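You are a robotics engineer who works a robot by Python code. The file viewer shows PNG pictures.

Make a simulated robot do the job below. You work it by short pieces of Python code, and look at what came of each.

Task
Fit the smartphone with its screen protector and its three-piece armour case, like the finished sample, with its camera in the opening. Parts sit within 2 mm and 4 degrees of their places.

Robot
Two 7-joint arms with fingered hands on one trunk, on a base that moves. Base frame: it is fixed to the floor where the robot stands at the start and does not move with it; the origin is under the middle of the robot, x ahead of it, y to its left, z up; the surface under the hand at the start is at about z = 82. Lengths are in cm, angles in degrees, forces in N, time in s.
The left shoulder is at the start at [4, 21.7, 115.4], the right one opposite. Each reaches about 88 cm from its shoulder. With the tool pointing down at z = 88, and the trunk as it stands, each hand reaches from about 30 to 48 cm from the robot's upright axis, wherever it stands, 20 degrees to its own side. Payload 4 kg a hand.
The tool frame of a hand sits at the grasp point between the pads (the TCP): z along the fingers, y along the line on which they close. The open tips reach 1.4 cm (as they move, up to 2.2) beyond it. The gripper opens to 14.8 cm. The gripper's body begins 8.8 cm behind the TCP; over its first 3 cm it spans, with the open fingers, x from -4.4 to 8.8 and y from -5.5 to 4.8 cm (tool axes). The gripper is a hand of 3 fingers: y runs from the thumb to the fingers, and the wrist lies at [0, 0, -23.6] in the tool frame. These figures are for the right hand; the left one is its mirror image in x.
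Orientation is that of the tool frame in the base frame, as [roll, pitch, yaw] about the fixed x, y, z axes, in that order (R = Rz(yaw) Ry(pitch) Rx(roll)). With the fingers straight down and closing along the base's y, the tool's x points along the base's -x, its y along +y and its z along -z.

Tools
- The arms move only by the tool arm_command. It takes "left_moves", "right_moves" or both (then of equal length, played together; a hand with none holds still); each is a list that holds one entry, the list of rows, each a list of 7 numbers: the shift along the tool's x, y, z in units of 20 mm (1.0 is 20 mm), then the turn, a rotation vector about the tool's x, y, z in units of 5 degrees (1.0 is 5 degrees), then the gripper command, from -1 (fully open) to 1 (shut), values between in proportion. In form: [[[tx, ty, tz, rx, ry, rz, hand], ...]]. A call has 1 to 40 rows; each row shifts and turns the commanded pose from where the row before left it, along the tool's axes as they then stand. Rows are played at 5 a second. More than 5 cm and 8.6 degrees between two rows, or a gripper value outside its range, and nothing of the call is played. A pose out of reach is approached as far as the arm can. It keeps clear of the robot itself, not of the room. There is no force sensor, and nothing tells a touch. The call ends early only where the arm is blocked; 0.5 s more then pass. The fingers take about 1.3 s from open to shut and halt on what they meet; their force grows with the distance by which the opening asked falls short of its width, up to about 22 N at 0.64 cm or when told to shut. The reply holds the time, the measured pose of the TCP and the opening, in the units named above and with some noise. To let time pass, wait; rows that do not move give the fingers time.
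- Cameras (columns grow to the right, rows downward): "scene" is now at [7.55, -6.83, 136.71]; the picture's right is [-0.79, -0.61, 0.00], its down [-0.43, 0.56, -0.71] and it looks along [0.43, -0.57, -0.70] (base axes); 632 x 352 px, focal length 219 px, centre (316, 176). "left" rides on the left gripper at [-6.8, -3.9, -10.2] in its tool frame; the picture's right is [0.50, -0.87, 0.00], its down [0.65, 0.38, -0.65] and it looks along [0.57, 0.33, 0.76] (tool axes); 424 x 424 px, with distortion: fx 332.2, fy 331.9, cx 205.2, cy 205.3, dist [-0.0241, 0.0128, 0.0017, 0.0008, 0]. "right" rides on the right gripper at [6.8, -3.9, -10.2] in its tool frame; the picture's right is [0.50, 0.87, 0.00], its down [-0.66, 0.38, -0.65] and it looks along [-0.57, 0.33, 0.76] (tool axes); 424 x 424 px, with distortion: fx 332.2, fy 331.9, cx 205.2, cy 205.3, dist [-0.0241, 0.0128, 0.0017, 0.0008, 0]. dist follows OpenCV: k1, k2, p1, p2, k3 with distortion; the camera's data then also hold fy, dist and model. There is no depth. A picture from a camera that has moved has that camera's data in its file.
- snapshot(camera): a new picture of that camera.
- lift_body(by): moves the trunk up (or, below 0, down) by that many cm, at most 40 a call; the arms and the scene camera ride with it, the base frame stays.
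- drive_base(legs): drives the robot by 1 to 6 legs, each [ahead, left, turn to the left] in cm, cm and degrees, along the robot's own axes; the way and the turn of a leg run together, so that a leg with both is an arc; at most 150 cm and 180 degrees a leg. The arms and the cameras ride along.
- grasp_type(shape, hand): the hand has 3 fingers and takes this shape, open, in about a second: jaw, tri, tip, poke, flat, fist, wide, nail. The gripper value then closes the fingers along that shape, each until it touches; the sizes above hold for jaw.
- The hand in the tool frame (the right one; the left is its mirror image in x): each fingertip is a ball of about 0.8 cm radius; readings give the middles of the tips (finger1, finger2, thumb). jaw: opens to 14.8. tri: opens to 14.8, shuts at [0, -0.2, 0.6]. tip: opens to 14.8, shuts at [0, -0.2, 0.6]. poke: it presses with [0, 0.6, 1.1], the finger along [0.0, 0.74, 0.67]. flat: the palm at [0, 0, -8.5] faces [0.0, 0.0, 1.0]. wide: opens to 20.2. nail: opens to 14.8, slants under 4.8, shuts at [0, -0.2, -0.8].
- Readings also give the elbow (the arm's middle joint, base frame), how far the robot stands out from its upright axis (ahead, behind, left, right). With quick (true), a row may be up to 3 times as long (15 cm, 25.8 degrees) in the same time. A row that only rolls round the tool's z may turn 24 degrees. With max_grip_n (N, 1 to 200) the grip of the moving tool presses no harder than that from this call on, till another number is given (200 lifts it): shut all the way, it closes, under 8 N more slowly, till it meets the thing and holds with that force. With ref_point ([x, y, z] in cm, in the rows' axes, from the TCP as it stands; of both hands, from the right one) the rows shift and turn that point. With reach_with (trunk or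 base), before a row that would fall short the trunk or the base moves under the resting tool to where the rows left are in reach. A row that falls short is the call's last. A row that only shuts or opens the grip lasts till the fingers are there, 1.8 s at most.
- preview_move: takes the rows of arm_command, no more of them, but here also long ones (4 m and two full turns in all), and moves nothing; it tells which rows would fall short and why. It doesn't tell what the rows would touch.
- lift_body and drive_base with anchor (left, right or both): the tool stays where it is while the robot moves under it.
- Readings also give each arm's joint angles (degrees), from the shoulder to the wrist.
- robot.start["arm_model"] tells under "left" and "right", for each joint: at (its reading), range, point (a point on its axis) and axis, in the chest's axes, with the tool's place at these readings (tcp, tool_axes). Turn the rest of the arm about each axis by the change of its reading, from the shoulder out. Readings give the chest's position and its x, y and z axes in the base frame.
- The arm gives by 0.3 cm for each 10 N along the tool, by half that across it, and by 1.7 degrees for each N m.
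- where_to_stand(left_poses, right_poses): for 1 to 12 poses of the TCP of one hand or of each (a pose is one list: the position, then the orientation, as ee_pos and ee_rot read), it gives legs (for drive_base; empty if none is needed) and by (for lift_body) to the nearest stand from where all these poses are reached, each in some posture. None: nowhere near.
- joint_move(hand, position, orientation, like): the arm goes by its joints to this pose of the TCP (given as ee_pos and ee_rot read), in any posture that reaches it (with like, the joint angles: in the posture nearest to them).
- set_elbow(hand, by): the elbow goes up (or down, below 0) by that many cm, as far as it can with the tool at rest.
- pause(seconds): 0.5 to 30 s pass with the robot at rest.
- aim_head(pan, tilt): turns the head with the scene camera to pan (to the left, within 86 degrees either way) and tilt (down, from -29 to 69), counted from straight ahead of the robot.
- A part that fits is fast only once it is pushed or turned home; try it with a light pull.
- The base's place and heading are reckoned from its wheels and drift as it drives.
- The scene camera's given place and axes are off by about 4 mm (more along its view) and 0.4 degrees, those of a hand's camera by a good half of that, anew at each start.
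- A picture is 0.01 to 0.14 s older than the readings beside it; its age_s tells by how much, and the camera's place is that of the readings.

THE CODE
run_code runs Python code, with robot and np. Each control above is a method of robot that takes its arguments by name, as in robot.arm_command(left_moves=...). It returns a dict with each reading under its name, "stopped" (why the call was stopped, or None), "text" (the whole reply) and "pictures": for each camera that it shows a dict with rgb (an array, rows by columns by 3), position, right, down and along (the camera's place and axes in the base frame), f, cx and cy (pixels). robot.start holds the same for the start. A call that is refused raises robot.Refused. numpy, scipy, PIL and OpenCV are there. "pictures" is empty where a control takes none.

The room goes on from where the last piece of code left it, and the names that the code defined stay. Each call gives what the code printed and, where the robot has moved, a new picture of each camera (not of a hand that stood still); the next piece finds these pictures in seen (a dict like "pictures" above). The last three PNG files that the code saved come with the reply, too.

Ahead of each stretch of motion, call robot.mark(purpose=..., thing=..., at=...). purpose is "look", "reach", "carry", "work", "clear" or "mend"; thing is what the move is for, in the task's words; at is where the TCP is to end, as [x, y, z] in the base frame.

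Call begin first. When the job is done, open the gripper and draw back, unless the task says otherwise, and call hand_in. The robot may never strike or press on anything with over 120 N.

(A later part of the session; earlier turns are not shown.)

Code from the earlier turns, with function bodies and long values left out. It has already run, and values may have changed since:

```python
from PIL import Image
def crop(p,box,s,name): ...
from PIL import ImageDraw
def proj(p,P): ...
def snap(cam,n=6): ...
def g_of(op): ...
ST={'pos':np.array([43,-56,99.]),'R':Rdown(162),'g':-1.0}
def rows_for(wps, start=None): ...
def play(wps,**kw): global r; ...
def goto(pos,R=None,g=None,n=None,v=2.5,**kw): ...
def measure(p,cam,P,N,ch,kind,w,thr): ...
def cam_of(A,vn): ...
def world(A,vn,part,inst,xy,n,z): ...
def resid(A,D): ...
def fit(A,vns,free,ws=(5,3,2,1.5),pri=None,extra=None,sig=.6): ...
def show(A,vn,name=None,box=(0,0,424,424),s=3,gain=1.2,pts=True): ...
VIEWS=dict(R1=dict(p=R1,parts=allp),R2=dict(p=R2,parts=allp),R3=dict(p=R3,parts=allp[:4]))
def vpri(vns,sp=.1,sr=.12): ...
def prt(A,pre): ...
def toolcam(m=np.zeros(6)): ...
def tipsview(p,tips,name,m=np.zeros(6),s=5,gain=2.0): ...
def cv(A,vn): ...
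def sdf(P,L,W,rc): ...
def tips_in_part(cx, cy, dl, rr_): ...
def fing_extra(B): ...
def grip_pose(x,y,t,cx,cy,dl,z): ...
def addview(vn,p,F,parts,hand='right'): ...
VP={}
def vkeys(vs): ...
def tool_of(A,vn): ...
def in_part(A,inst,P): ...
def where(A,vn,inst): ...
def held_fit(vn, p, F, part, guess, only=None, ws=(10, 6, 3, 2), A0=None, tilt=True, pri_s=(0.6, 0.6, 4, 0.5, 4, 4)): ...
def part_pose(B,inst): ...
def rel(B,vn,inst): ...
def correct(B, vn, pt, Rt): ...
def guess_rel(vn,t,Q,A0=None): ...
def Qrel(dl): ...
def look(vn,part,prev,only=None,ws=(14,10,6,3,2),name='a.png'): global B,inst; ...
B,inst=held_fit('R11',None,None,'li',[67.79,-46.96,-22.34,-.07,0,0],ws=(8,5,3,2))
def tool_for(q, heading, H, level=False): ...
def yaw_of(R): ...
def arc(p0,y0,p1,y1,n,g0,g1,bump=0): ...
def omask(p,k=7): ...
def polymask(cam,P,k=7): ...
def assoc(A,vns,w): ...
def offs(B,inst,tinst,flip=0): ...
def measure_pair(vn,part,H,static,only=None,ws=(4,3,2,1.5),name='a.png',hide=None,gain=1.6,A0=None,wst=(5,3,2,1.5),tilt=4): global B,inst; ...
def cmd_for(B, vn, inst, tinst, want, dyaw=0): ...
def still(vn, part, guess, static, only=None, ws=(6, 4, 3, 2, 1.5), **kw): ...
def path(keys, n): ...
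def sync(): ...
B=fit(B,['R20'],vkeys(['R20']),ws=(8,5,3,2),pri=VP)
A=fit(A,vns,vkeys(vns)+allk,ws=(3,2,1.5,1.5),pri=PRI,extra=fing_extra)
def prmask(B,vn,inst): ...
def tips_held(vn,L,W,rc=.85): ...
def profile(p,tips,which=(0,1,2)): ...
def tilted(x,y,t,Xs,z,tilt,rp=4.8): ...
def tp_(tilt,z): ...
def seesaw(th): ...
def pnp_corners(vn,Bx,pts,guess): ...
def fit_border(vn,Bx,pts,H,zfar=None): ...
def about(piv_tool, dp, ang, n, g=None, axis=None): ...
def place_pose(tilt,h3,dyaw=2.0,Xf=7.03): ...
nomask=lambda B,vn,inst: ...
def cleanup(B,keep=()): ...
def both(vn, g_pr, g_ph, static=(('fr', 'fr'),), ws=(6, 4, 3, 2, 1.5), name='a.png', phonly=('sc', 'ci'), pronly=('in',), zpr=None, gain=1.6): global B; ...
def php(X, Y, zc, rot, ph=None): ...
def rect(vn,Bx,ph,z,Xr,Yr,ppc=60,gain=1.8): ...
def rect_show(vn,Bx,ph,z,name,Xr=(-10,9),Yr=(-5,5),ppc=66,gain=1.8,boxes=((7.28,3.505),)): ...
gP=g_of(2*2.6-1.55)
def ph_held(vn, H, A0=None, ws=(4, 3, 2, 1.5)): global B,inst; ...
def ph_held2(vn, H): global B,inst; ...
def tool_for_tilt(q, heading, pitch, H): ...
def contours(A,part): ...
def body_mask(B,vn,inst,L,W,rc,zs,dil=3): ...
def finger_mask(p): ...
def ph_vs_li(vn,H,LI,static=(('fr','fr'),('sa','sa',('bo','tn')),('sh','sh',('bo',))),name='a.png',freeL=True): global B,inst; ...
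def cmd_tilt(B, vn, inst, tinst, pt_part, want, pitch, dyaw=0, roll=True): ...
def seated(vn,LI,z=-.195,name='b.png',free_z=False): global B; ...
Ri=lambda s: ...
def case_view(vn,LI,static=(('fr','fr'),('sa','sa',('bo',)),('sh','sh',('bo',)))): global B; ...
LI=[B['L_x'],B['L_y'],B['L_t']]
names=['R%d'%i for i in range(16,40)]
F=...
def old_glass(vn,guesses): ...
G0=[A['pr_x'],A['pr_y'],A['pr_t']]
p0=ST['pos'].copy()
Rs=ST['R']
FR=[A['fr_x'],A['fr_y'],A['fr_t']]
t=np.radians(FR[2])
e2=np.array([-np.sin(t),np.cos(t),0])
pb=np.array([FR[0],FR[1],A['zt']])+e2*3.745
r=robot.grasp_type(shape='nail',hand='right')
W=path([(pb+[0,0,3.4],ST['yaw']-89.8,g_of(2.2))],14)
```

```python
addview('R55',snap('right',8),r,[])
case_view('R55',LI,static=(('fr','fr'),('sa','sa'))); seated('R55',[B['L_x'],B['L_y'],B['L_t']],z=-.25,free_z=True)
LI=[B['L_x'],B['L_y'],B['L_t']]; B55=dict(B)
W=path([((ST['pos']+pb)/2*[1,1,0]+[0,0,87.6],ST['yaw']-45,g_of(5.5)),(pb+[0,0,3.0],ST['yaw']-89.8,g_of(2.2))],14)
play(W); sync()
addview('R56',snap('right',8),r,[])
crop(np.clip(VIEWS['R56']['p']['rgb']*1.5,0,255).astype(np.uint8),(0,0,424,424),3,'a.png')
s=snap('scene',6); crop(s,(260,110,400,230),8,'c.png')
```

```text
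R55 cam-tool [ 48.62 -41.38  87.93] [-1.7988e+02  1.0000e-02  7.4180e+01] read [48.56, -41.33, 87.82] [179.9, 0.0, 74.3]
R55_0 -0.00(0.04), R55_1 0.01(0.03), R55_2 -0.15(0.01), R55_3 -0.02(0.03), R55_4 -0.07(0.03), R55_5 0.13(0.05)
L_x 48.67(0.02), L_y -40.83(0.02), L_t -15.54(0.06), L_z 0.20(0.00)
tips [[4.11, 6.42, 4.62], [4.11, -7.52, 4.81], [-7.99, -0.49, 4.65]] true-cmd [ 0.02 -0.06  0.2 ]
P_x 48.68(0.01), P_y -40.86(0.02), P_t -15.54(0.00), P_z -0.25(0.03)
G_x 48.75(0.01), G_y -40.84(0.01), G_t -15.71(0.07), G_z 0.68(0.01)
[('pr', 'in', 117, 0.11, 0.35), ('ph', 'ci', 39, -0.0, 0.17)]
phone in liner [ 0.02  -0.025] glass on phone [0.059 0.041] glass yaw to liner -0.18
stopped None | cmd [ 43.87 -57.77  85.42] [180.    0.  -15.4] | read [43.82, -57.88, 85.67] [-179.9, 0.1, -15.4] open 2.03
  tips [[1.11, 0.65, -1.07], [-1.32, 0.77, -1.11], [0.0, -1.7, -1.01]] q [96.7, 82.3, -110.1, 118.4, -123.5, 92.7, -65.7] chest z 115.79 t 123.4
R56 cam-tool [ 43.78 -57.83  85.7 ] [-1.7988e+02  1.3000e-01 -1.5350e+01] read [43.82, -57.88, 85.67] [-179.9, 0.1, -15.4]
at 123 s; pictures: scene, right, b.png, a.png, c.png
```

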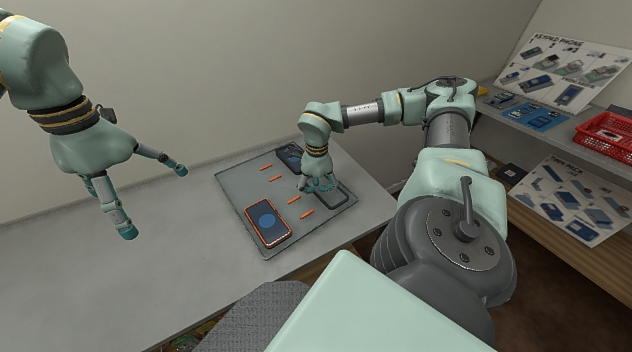

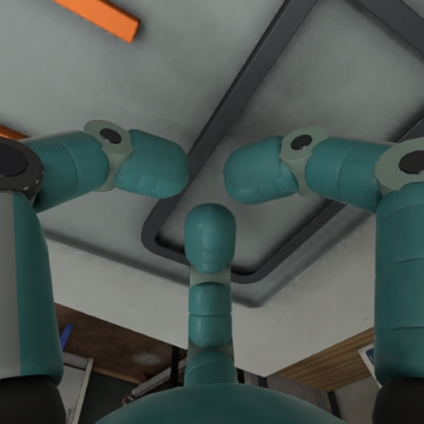

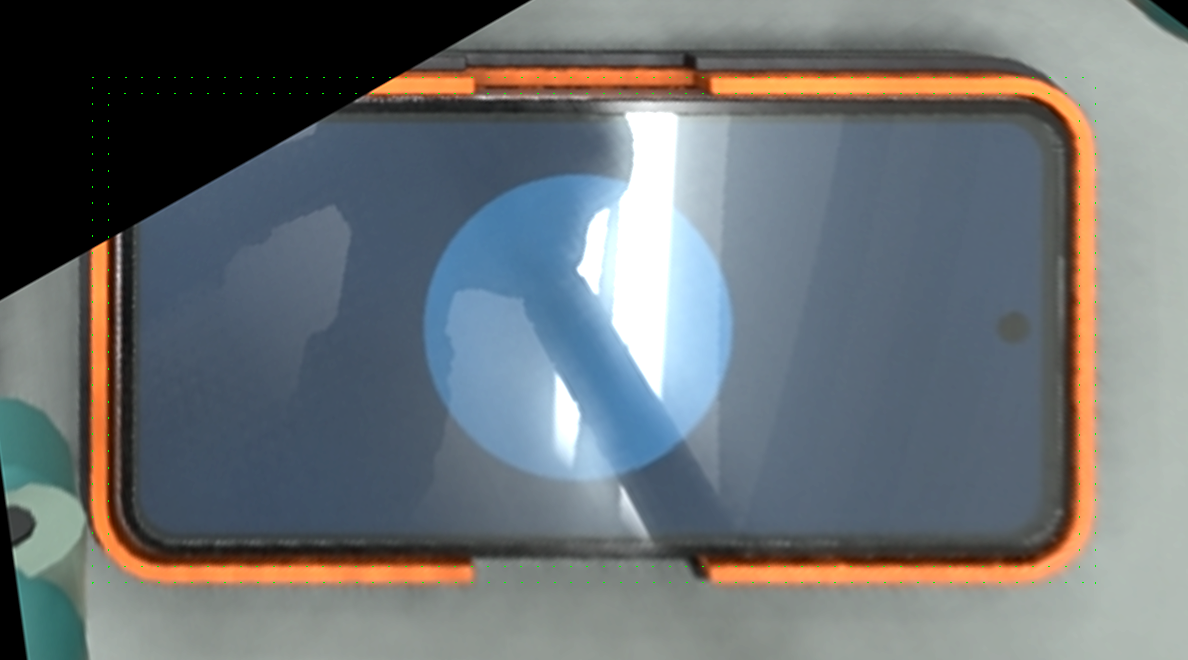

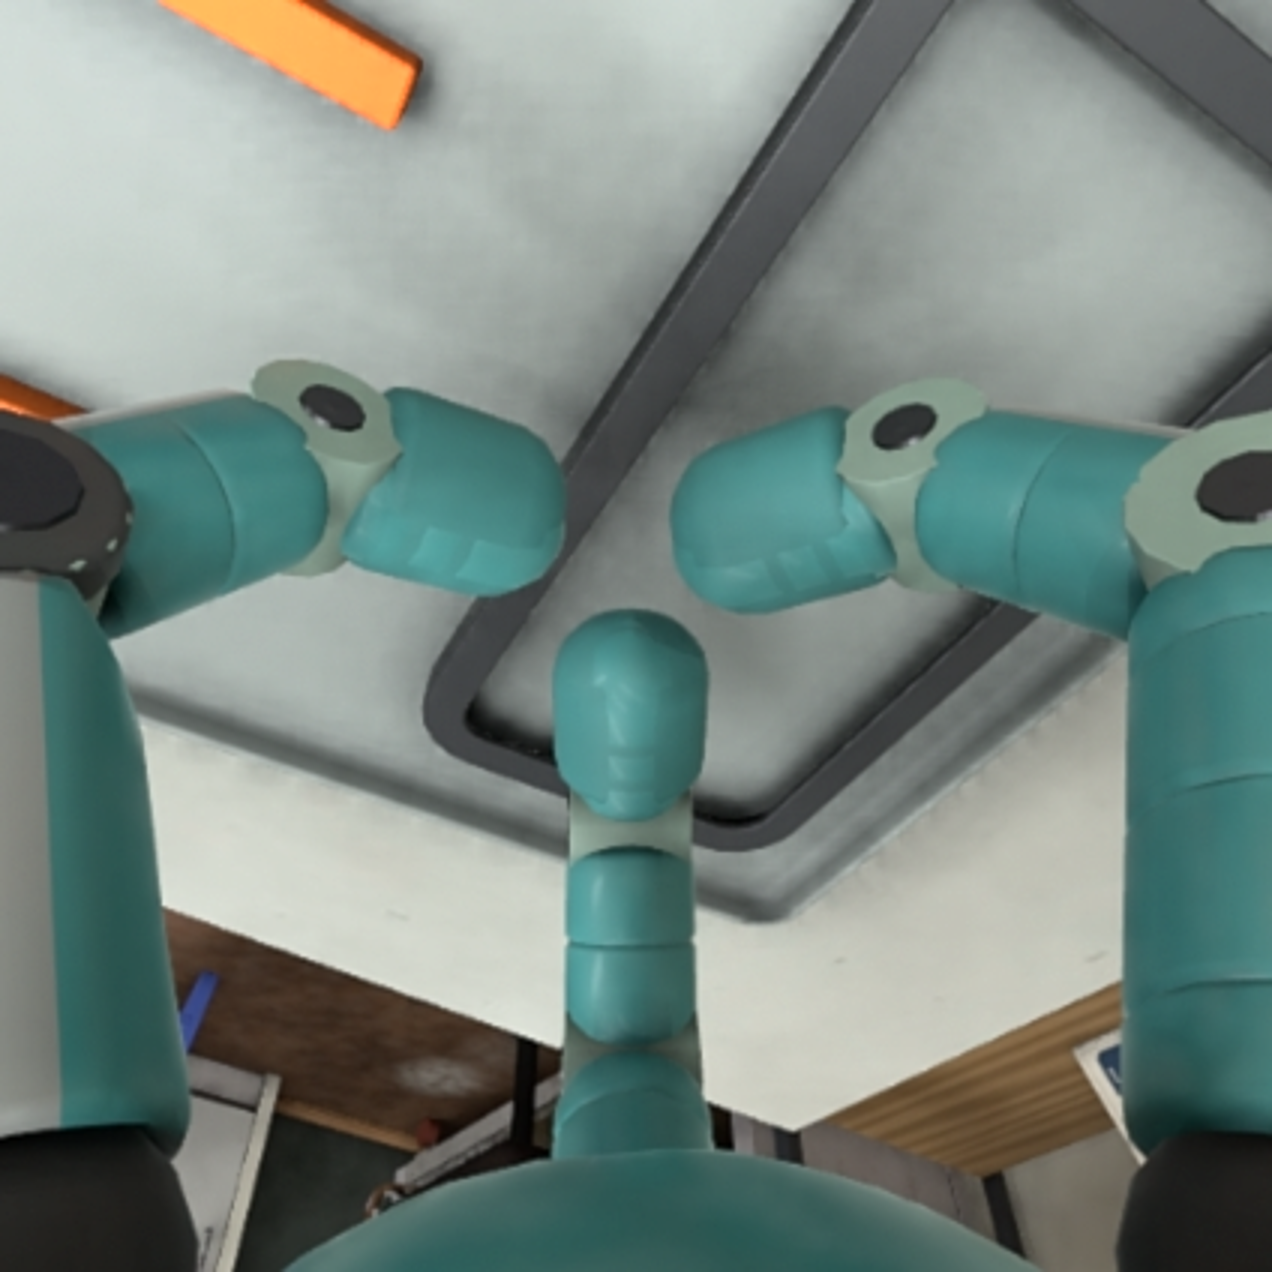

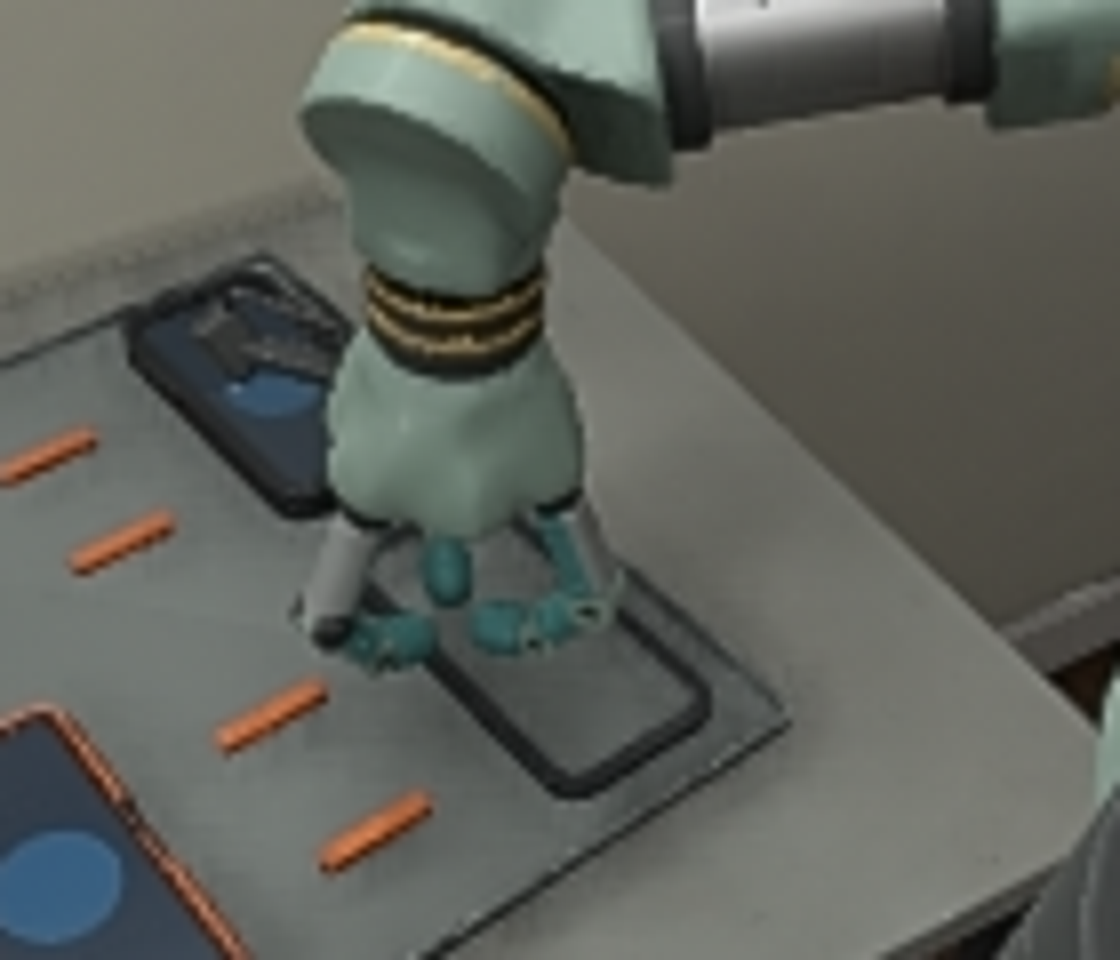

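```python
tc=toolcam(np.array([A['m%d'%i] for i in range(6)]))
def tip_overlay(vn,box=(80,100,340,300),s=5,name='a.png',gain=1.7):
    V=VIEWS[vn]; I=Image.fromarray(np.clip(V['p']['rgb']*gain,0,255).astype(np.uint8)).crop(box); I=I.resize((I.width*s,I.height*s),Image.BICUBIC); d=ImageDraw.Draw(I)
    for c in np.array(V['F']['right_fingertips']):
        v=c-tc['position']; v/=np.linalg.norm(v); a=np.cross(v,[0,0,1]); a/=np.linalg.norm(a); b=np.cross(v,a)
        P=np.array([c+.8*(np.cos(t)*a+np.sin(t)*b) for t in np.linspace(0,2*np.pi,40)]+[c])
        for u,w in (proj(tc,P)-box[:2])*s: d.ellipse([u-1.5,w-1.5,u+1.5,w+1.5],fill=(255,255,0))
    I.save(name)
tip_overlay('R56'); tip_overlay('R44',name='b.png')
# distal and middle joint pins of thumb and finger 1, by the symmetry of the two fingers
def tri_sym(uvT,uvF):
    from scipy.optimize import least_squares as LS
    def f(x):
        r_,z,l=x; T=np.array([l,-r_,z]); a=np.radians(30); F_=np.array([r_*np.cos(a)+l*np.sin(a),r_*np.sin(a)-l*np.cos(a),z])
        return np.r_[proj(tc,T[None])[0]-uvT,proj(tc,F_[None])[0]-uvF,(l-1.)*30]
    return LS(f,[3,-2,1]).x
print('distal pin',tri_sym(np.array([332,408])/3,np.array([904,427])/3))
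print('middle pin',tri_sym(np.array([10,483])/3,np.array([1258,486])/3))
print('jaw r=2.6: distal',tri_sym(np.array([366,421])/3,np.array([935,376])/3),'middle',tri_sym(np.array([45,483])/3,np.array([1200,494])/3))
print('jaw r=5.6: distal',tri_sym(np.array([130,322])/3,np.array([1210,277])/3))
```

```text
distal pin [ 3.75603369 -1.70092649  0.987692  ]
middle pin [ 5.66844251 -4.31032988  0.99305917]
jaw r=2.6: distal [ 3.8164731  -1.43972997  1.0147502 ] middle [ 5.41562772 -4.15512094  0.98152852]
jaw r=5.6: distal [ 6.11881647 -1.76781456  1.03226554]
at 123 s; pictures: a.png, b.png
```

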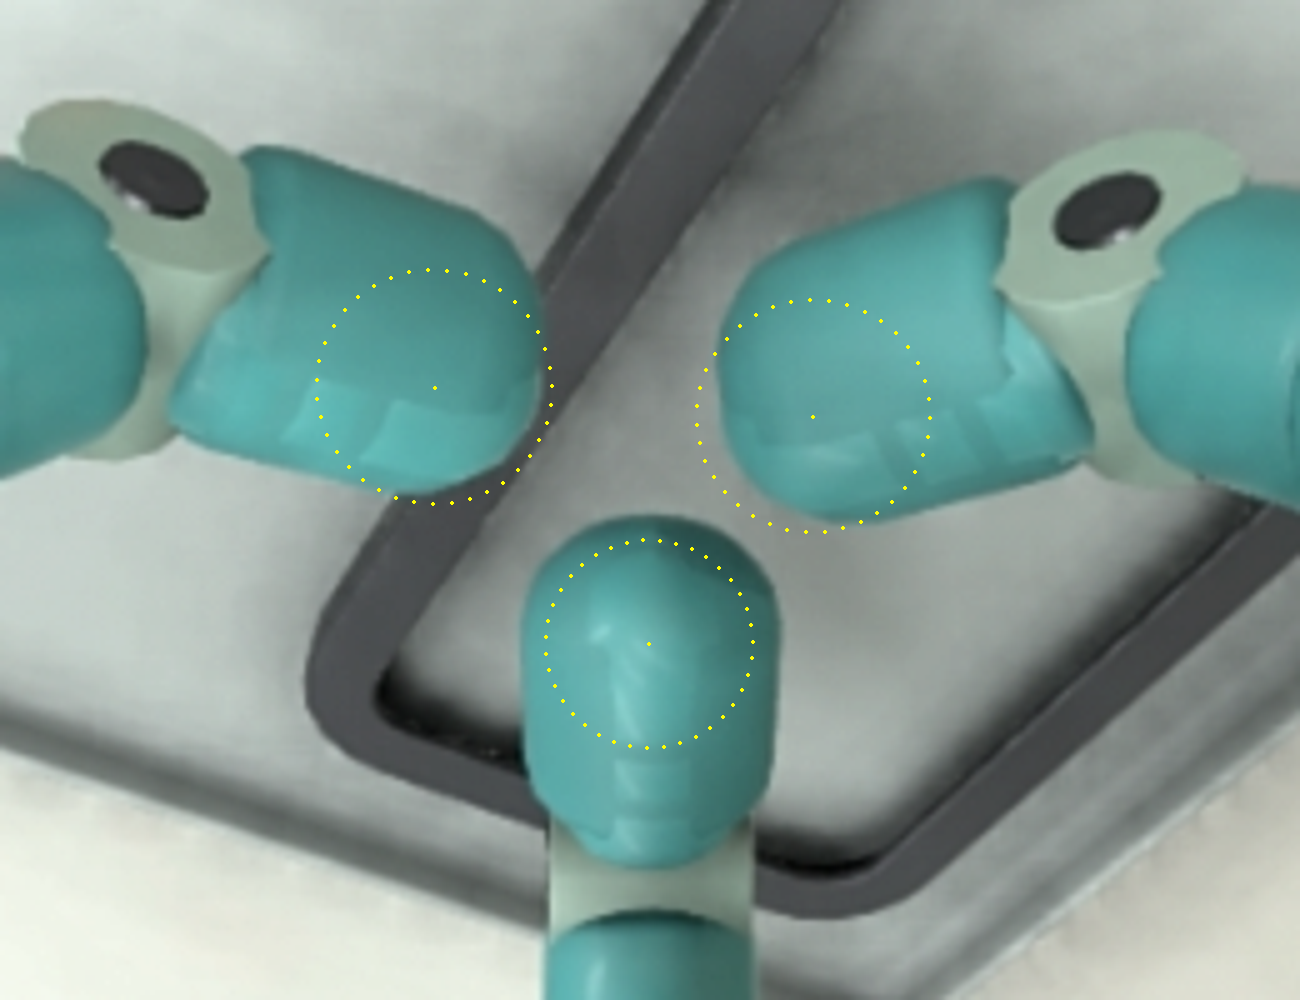

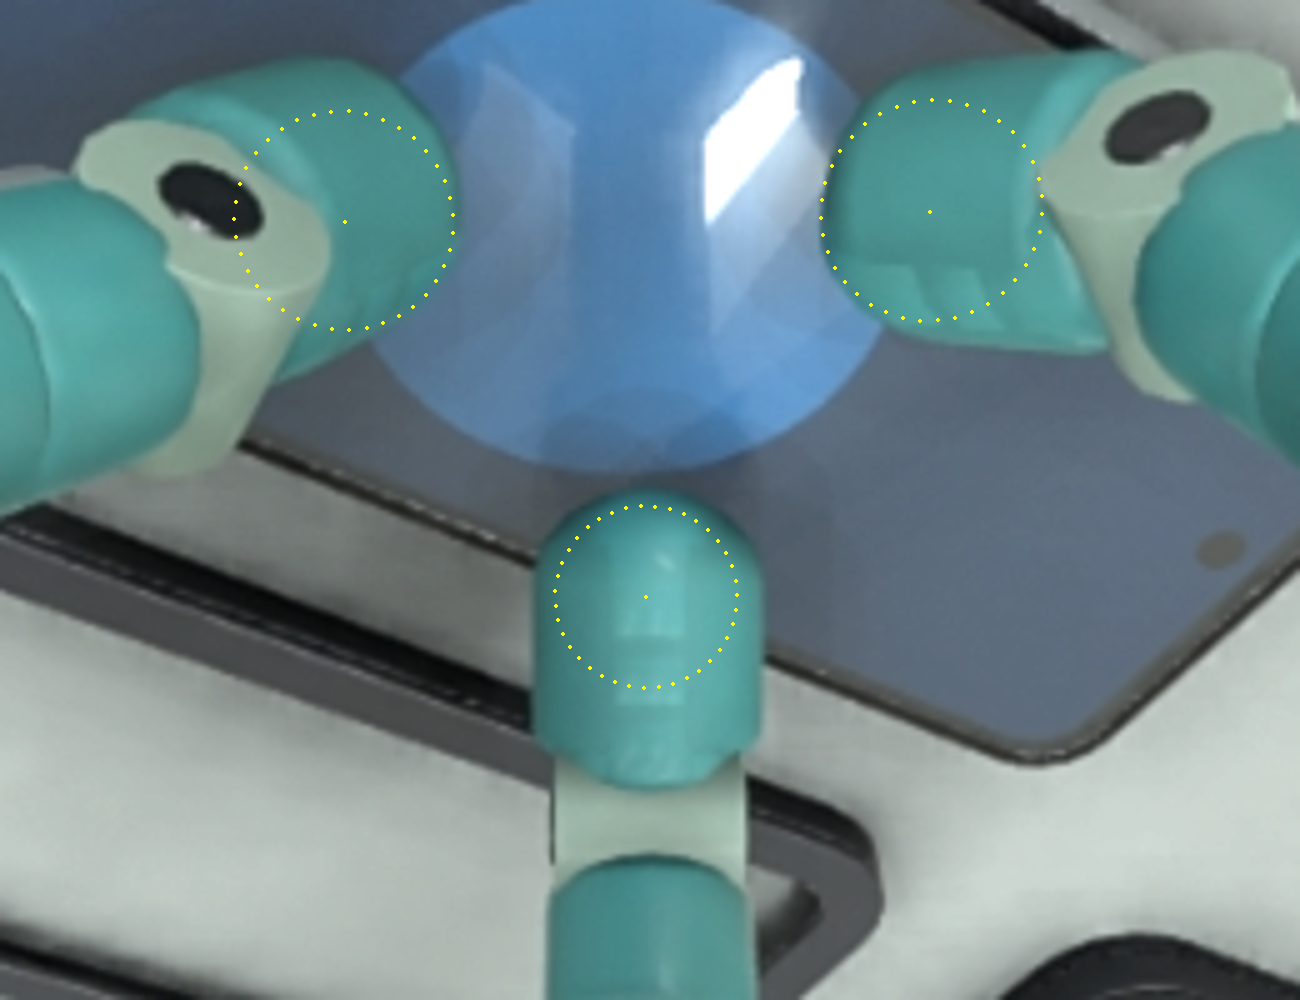

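```python
pn=pb-e2*.5+[.04,.08,0]
goto(pn+[0,0,1.0],g=g_of(3.3),n=5); sync()
addview('R57',snap('right',8),r,[])
def frame_view(vn,FRg,z=0.,static=(),name='a.png'):
    # the frame (free) against the readings' camera pose
    global B,inst
    B=dict(A); V=VIEWS[vn]
    for k in vkeys([vn]): B.setdefault(k,VP[k][0])
    V['hide']={'fr':finger_mask(V['p'])}; V['parts']=[('fr','fr')]
    B.update(fr_x=FRg[0],fr_y=FRg[1],fr_t=FRg[2])
    B=fit(B,[vn],vkeys([vn]),ws=(5,3,2,1.5),pri=VP); prt(B,vn+'_')
    print([(e[1],e[4],len(x),round(float(np.mean(x)),2),round(float(np.std(x)),2)) for e,x in zip(B['_D'],resid(B,B['_D']))])
    p,R=tool_of(B,vn); print('tips in frame',in_part(B,'fr',p+np.array(V['F']['right_fingertips'])@R.T).round(2).tolist(),'tool',in_part(B,'fr',p).round(2),'true-cmd',(p-ST['pos']).round(2))
    if name: show(B,vn,name,(0,0,424,400),3,gain=1.6)
frame_view('R57',FR); tip_overlay('R57',name='b.png')
```

```text
stopped None | cmd [ 43.78 -58.17  83.42] [180.    0.  -15.4] | read [43.89, -58.22, 83.61] [-179.9, 0.1, -15.3] open 3.19
  tips [[2.08, 1.17, -0.86], [-2.07, 1.14, -0.81], [0.02, -2.49, -0.83]] q [93.7, 81.8, -111.0, 117.3, -123.8, 88.4, -64.2] chest z 115.79 t 124.8
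R57 cam-tool [ 43.72 -58.1   83.63] [-1.7995e+02  6.0000e-02 -1.5240e+01] read [43.89, -58.22, 83.61] [-179.9, 0.1, -15.3]
R57_0 0.06(0.03), R57_1 -0.03(0.02), R57_2 0.01(0.02), R57_3 0.05(0.08), R57_4 -0.00(0.07), R57_5 -0.09(0.04)
[('fr', 'to', 43, -0.02, 0.07), ('fr', 'tn', 35, 0.3, 0.12), ('fr', 'bo', 40, -0.04, 0.05), ('fr', 'ti', 39, -0.18, 0.12)]
tips in frame [[2.08, 2.22, 2.08], [-2.07, 2.24, 2.04], [0.02, 5.88, 2.06]] tool [[-0.    3.39  1.23]] true-cmd [-0.01  0.06  0.23]
at 125 s; pictures: scene, right, a.png, b.png
```

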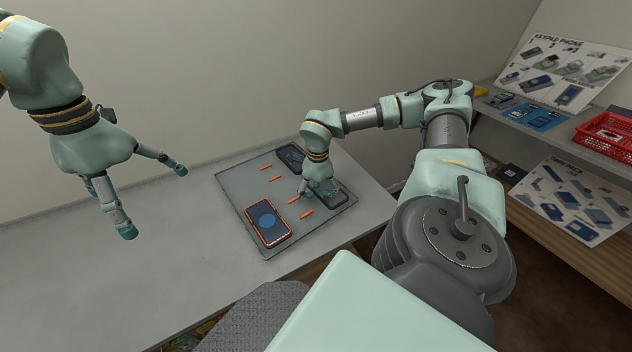

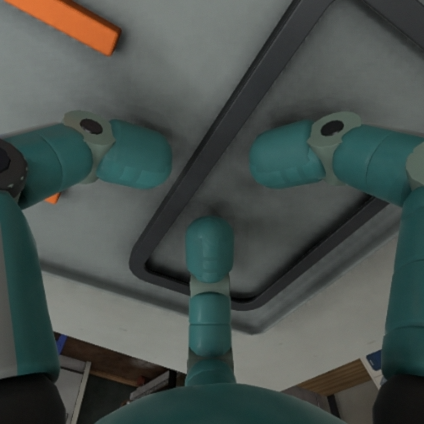

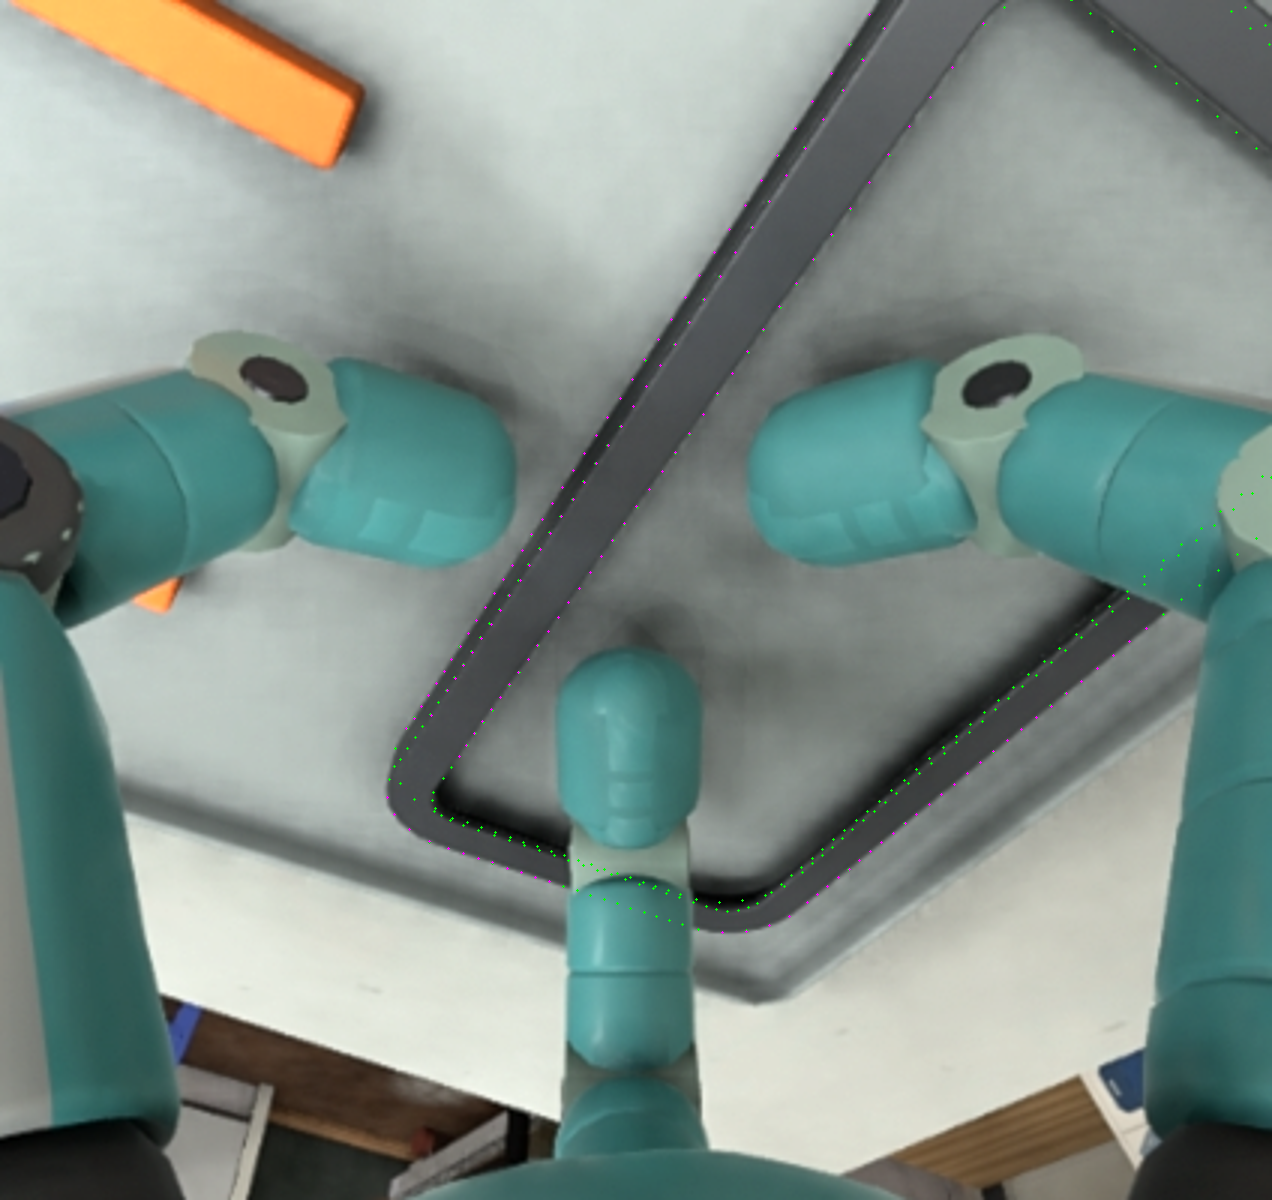

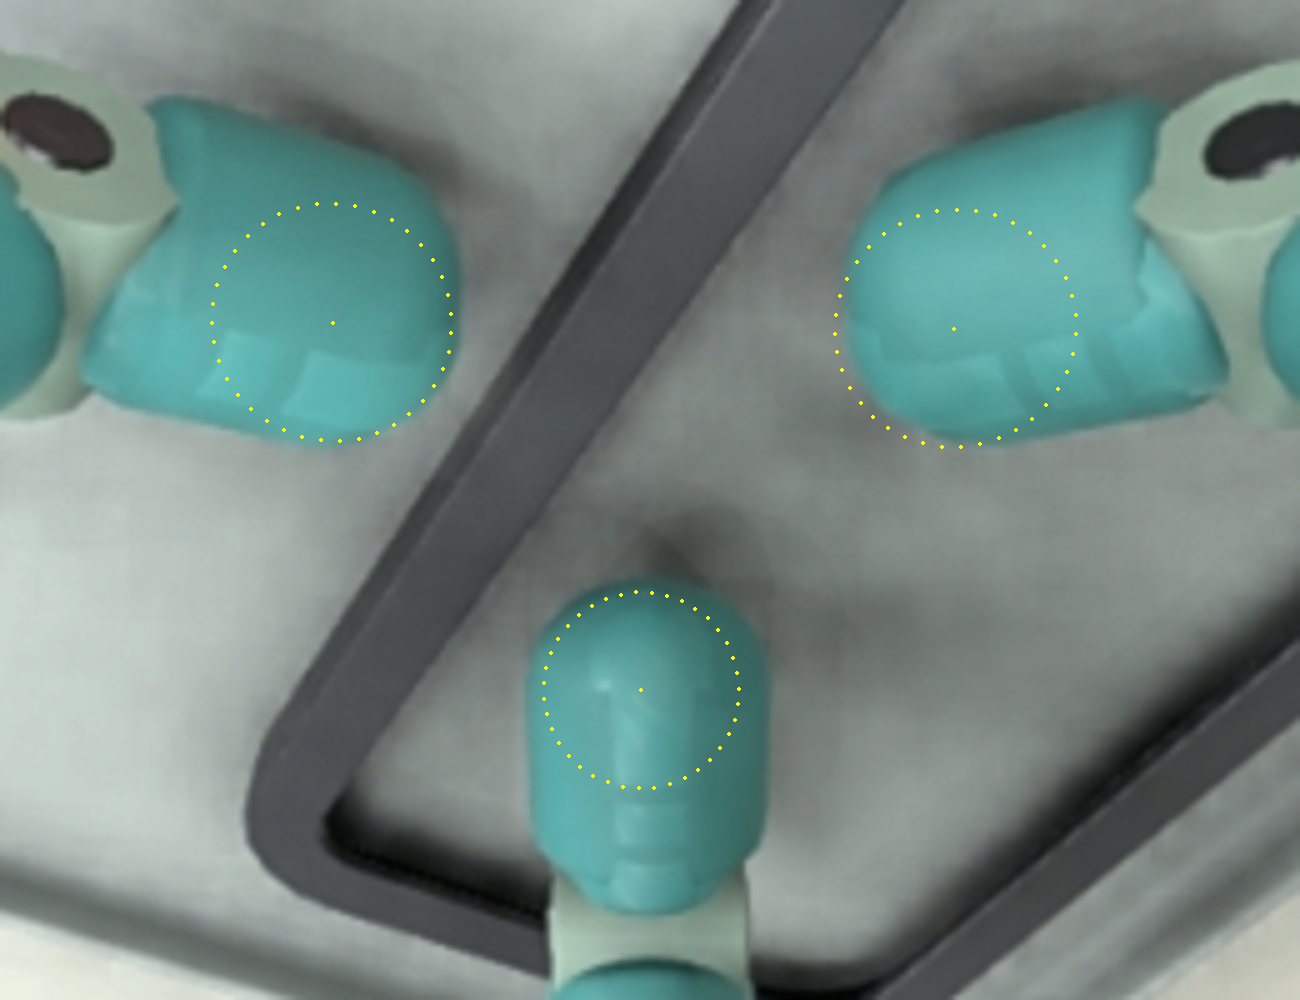

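```python
p0=ST['pos'].copy()
goto(p0-e2*.12+[0,0,-1.05],n=5); sync()
addview('R58',snap('right',8),r,[])
frame_view('R58',FR); tip_overlay('R58',name='b.png')
```

```text
stopped None | cmd [ 43.75 -58.29  82.37] [180.    0.  -15.4] | read [43.78, -58.31, 82.54] [-179.9, 0.1, -15.3] open 3.19
  tips [[2.08, 1.17, -0.86], [-2.07, 1.14, -0.81], [0.02, -2.49, -0.83]] q [92.3, 81.5, -111.3, 116.7, -123.9, 86.5, -63.5] chest z 115.79 t 126.2
R58 cam-tool [ 43.66 -58.2   82.62] [-1.7994e+02  3.0000e-02 -1.5220e+01] read [43.78, -58.31, 82.54] [-179.9, 0.1, -15.3]
R58_0 0.08(0.03), R58_1 0.02(0.02), R58_2 0.04(0.02), R58_3 0.01(0.07), R58_4 0.01(0.07), R58_5 -0.08(0.04)
[('fr', 'to', 43, -0.01, 0.07), ('fr', 'tn', 35, 0.3, 0.11), ('fr', 'bo', 40, -0.0, 0.04), ('fr', 'ti', 38, -0.26, 0.2)]
tips in frame [[2.06, 2.17, 1.09], [-2.09, 2.19, 1.05], [-0.0, 5.83, 1.07]] tool [[-0.02  3.34  0.24]] true-cmd [-0.    0.13  0.29]
at 126 s; pictures: scene, right, a.png, b.png
```

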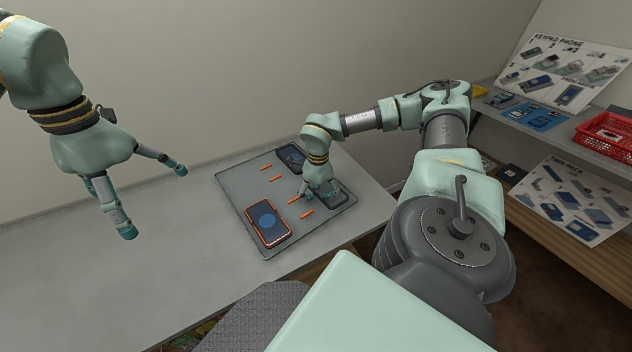

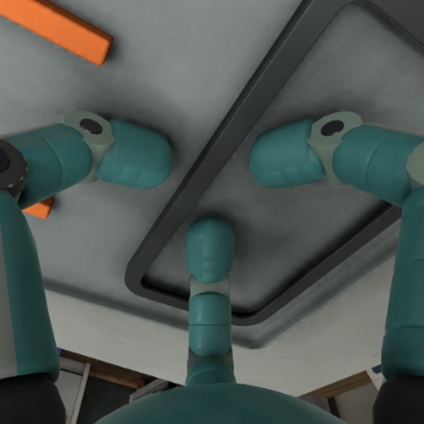

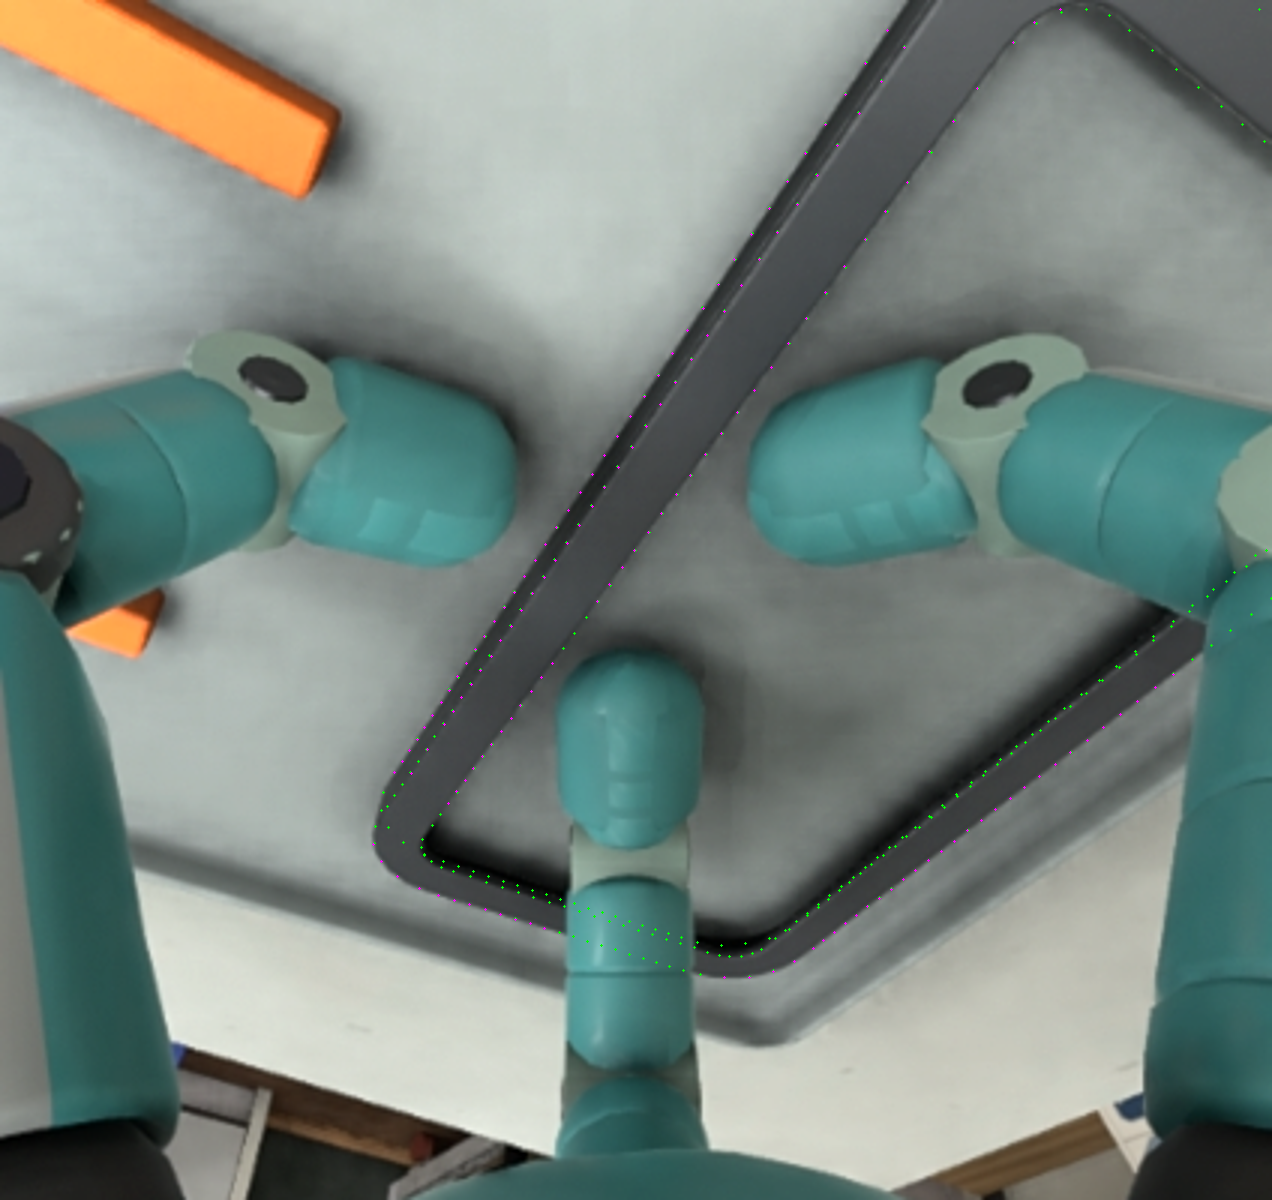

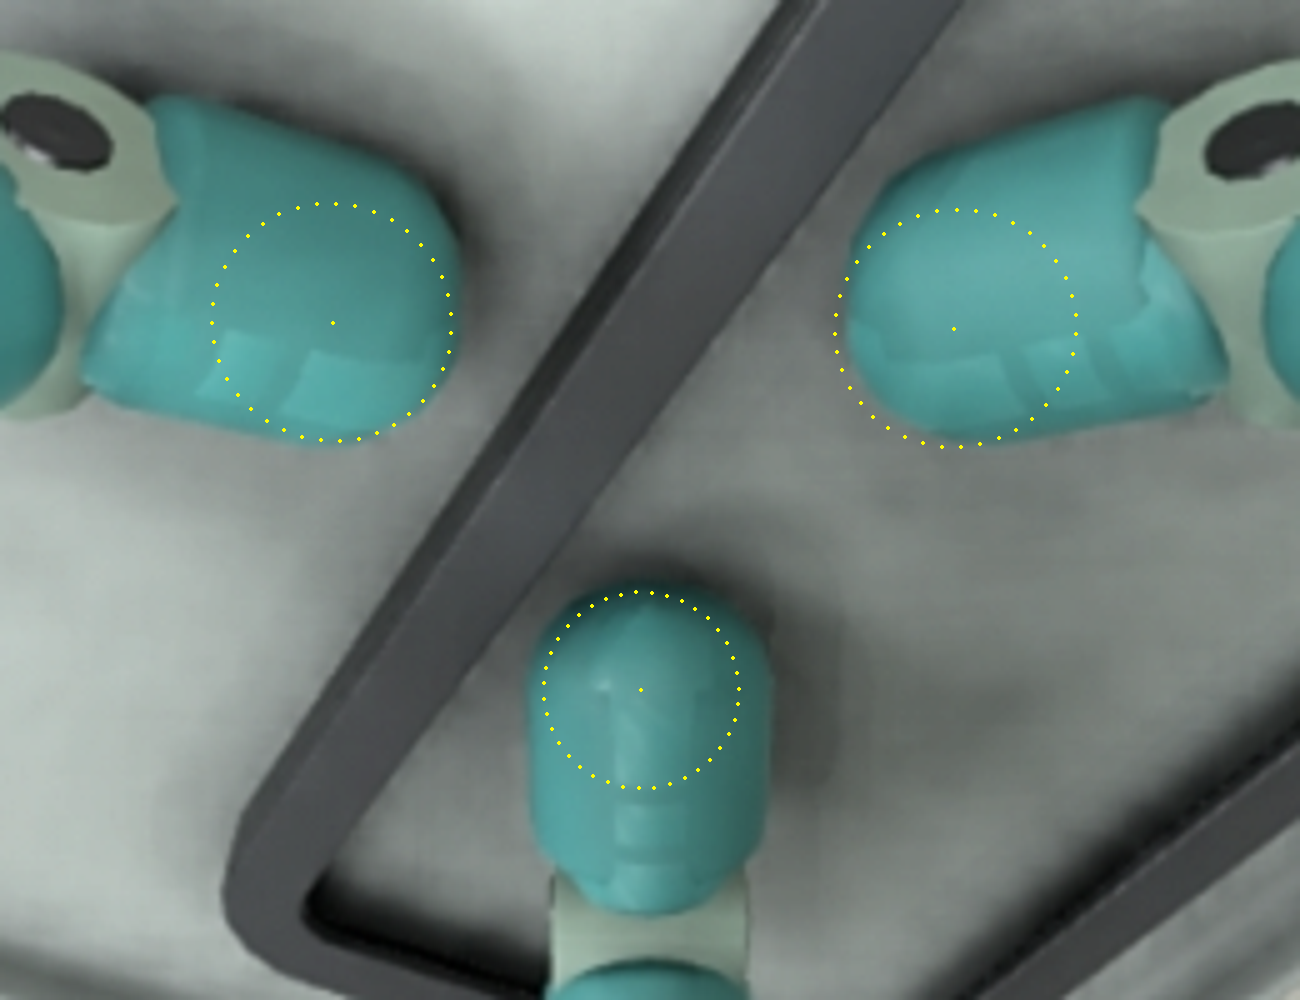

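```python
p0=ST['pos'].copy(); Rs=ST['R']; g0=ST['g']
play([(p0-e2*.05+[0,0,-.15],Rs,g0),(p0-e2*.08+[0,0,-.25],Rs,g0)])
addview('R59',snap('right',8),r,[])
frame_view('R59',FR,name=None)
p0=ST['pos'].copy()
play([(p0+[0,0,-.04],Rs,1.),(p0+[0,0,-.08],Rs,1.),(p0+[0,0,-.1],Rs,1.),(p0+[0,0,-.1],Rs,1.),(p0+[0,0,-.1],Rs,1.)],max_grip_n=5); sync()
addview('R60',snap('right',8),r,[])
frame_view('R60',FR); tip_overlay('R60',name='b.png')
```

```text
stopped None | cmd [ 43.72 -58.37  82.12] [180.    0.  -15.4] | read [43.64, -58.39, 82.39] [-179.9, 0.1, -15.3] open 3.36
  tips [[2.08, 1.17, -0.86], [-2.07, 1.14, -0.81], [0.02, -2.49, -0.83]] q [92.0, 81.6, -111.4, 116.4, -123.8, 86.0, -63.5] chest z 115.79 t 127.6
R59 cam-tool [ 43.72 -58.38  82.38] [-1.7995e+02 -7.0000e-02 -1.5300e+01] read [43.64, -58.39, 82.39] [-179.9, 0.1, -15.3]
R59_0 0.03(0.03), R59_1 0.08(0.02), R59_2 0.02(0.02), R59_3 0.05(0.07), R59_4 0.04(0.07), R59_5 -0.01(0.04)
[('fr', 'to', 44, -0.01, 0.07), ('fr', 'tn', 37, 0.35, 0.1), ('fr', 'bo', 40, -0.02, 0.05), ('fr', 'ti', 38, -0.26, 0.14)]
tips in frame [[2.09, 2.04, 0.84], [-2.06, 2.06, 0.79], [0.03, 5.69, 0.82]] tool [[ 0.01  3.21 -0.01]] true-cmd [0.01 0.07 0.29]
stopped None | cmd [ 43.72 -58.37  82.02] [180.    0.  -15.4] | read [43.61, -58.46, 82.38] [-179.9, 0.2, -15.3] open 1.1
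  tips [[1.03, 0.66, -0.77], [-0.68, 0.53, -0.79], [0.05, -1.54, -0.83]] q [91.9, 81.6, -111.3, 116.4, -123.8, 86.0, -63.6] chest z 115.82 t 129.2
R60 cam-tool [ 43.68 -58.42  82.37] [-1.7996e+02  1.0000e-02 -1.5330e+01] read [43.61, -58.46, 82.38] [-179.9, 0.2, -15.3]
R60_0 0.00(0.03), R60_1 0.19(0.02), R60_2 0.02(0.02), R60_3 0.13(0.08), R60_4 0.15(0.07), R60_5 0.22(0.05)
[('fr', 'to', 38, -0.01, 0.11), ('fr', 'tn', 26, 0.29, 0.14), ('fr', 'bo', 32, -0.1, 0.22), ('fr', 'ti', 24, -0.27, 0.18)]
tips in frame [[0.96, 2.59, 0.75], [-0.75, 2.71, 0.78], [-0.03, 4.78, 0.82]] tool [[-0.08  3.24 -0.02]] true-cmd [-0.06  0.13  0.38]
at 129 s; pictures: scene, right, a.png, b.png
```

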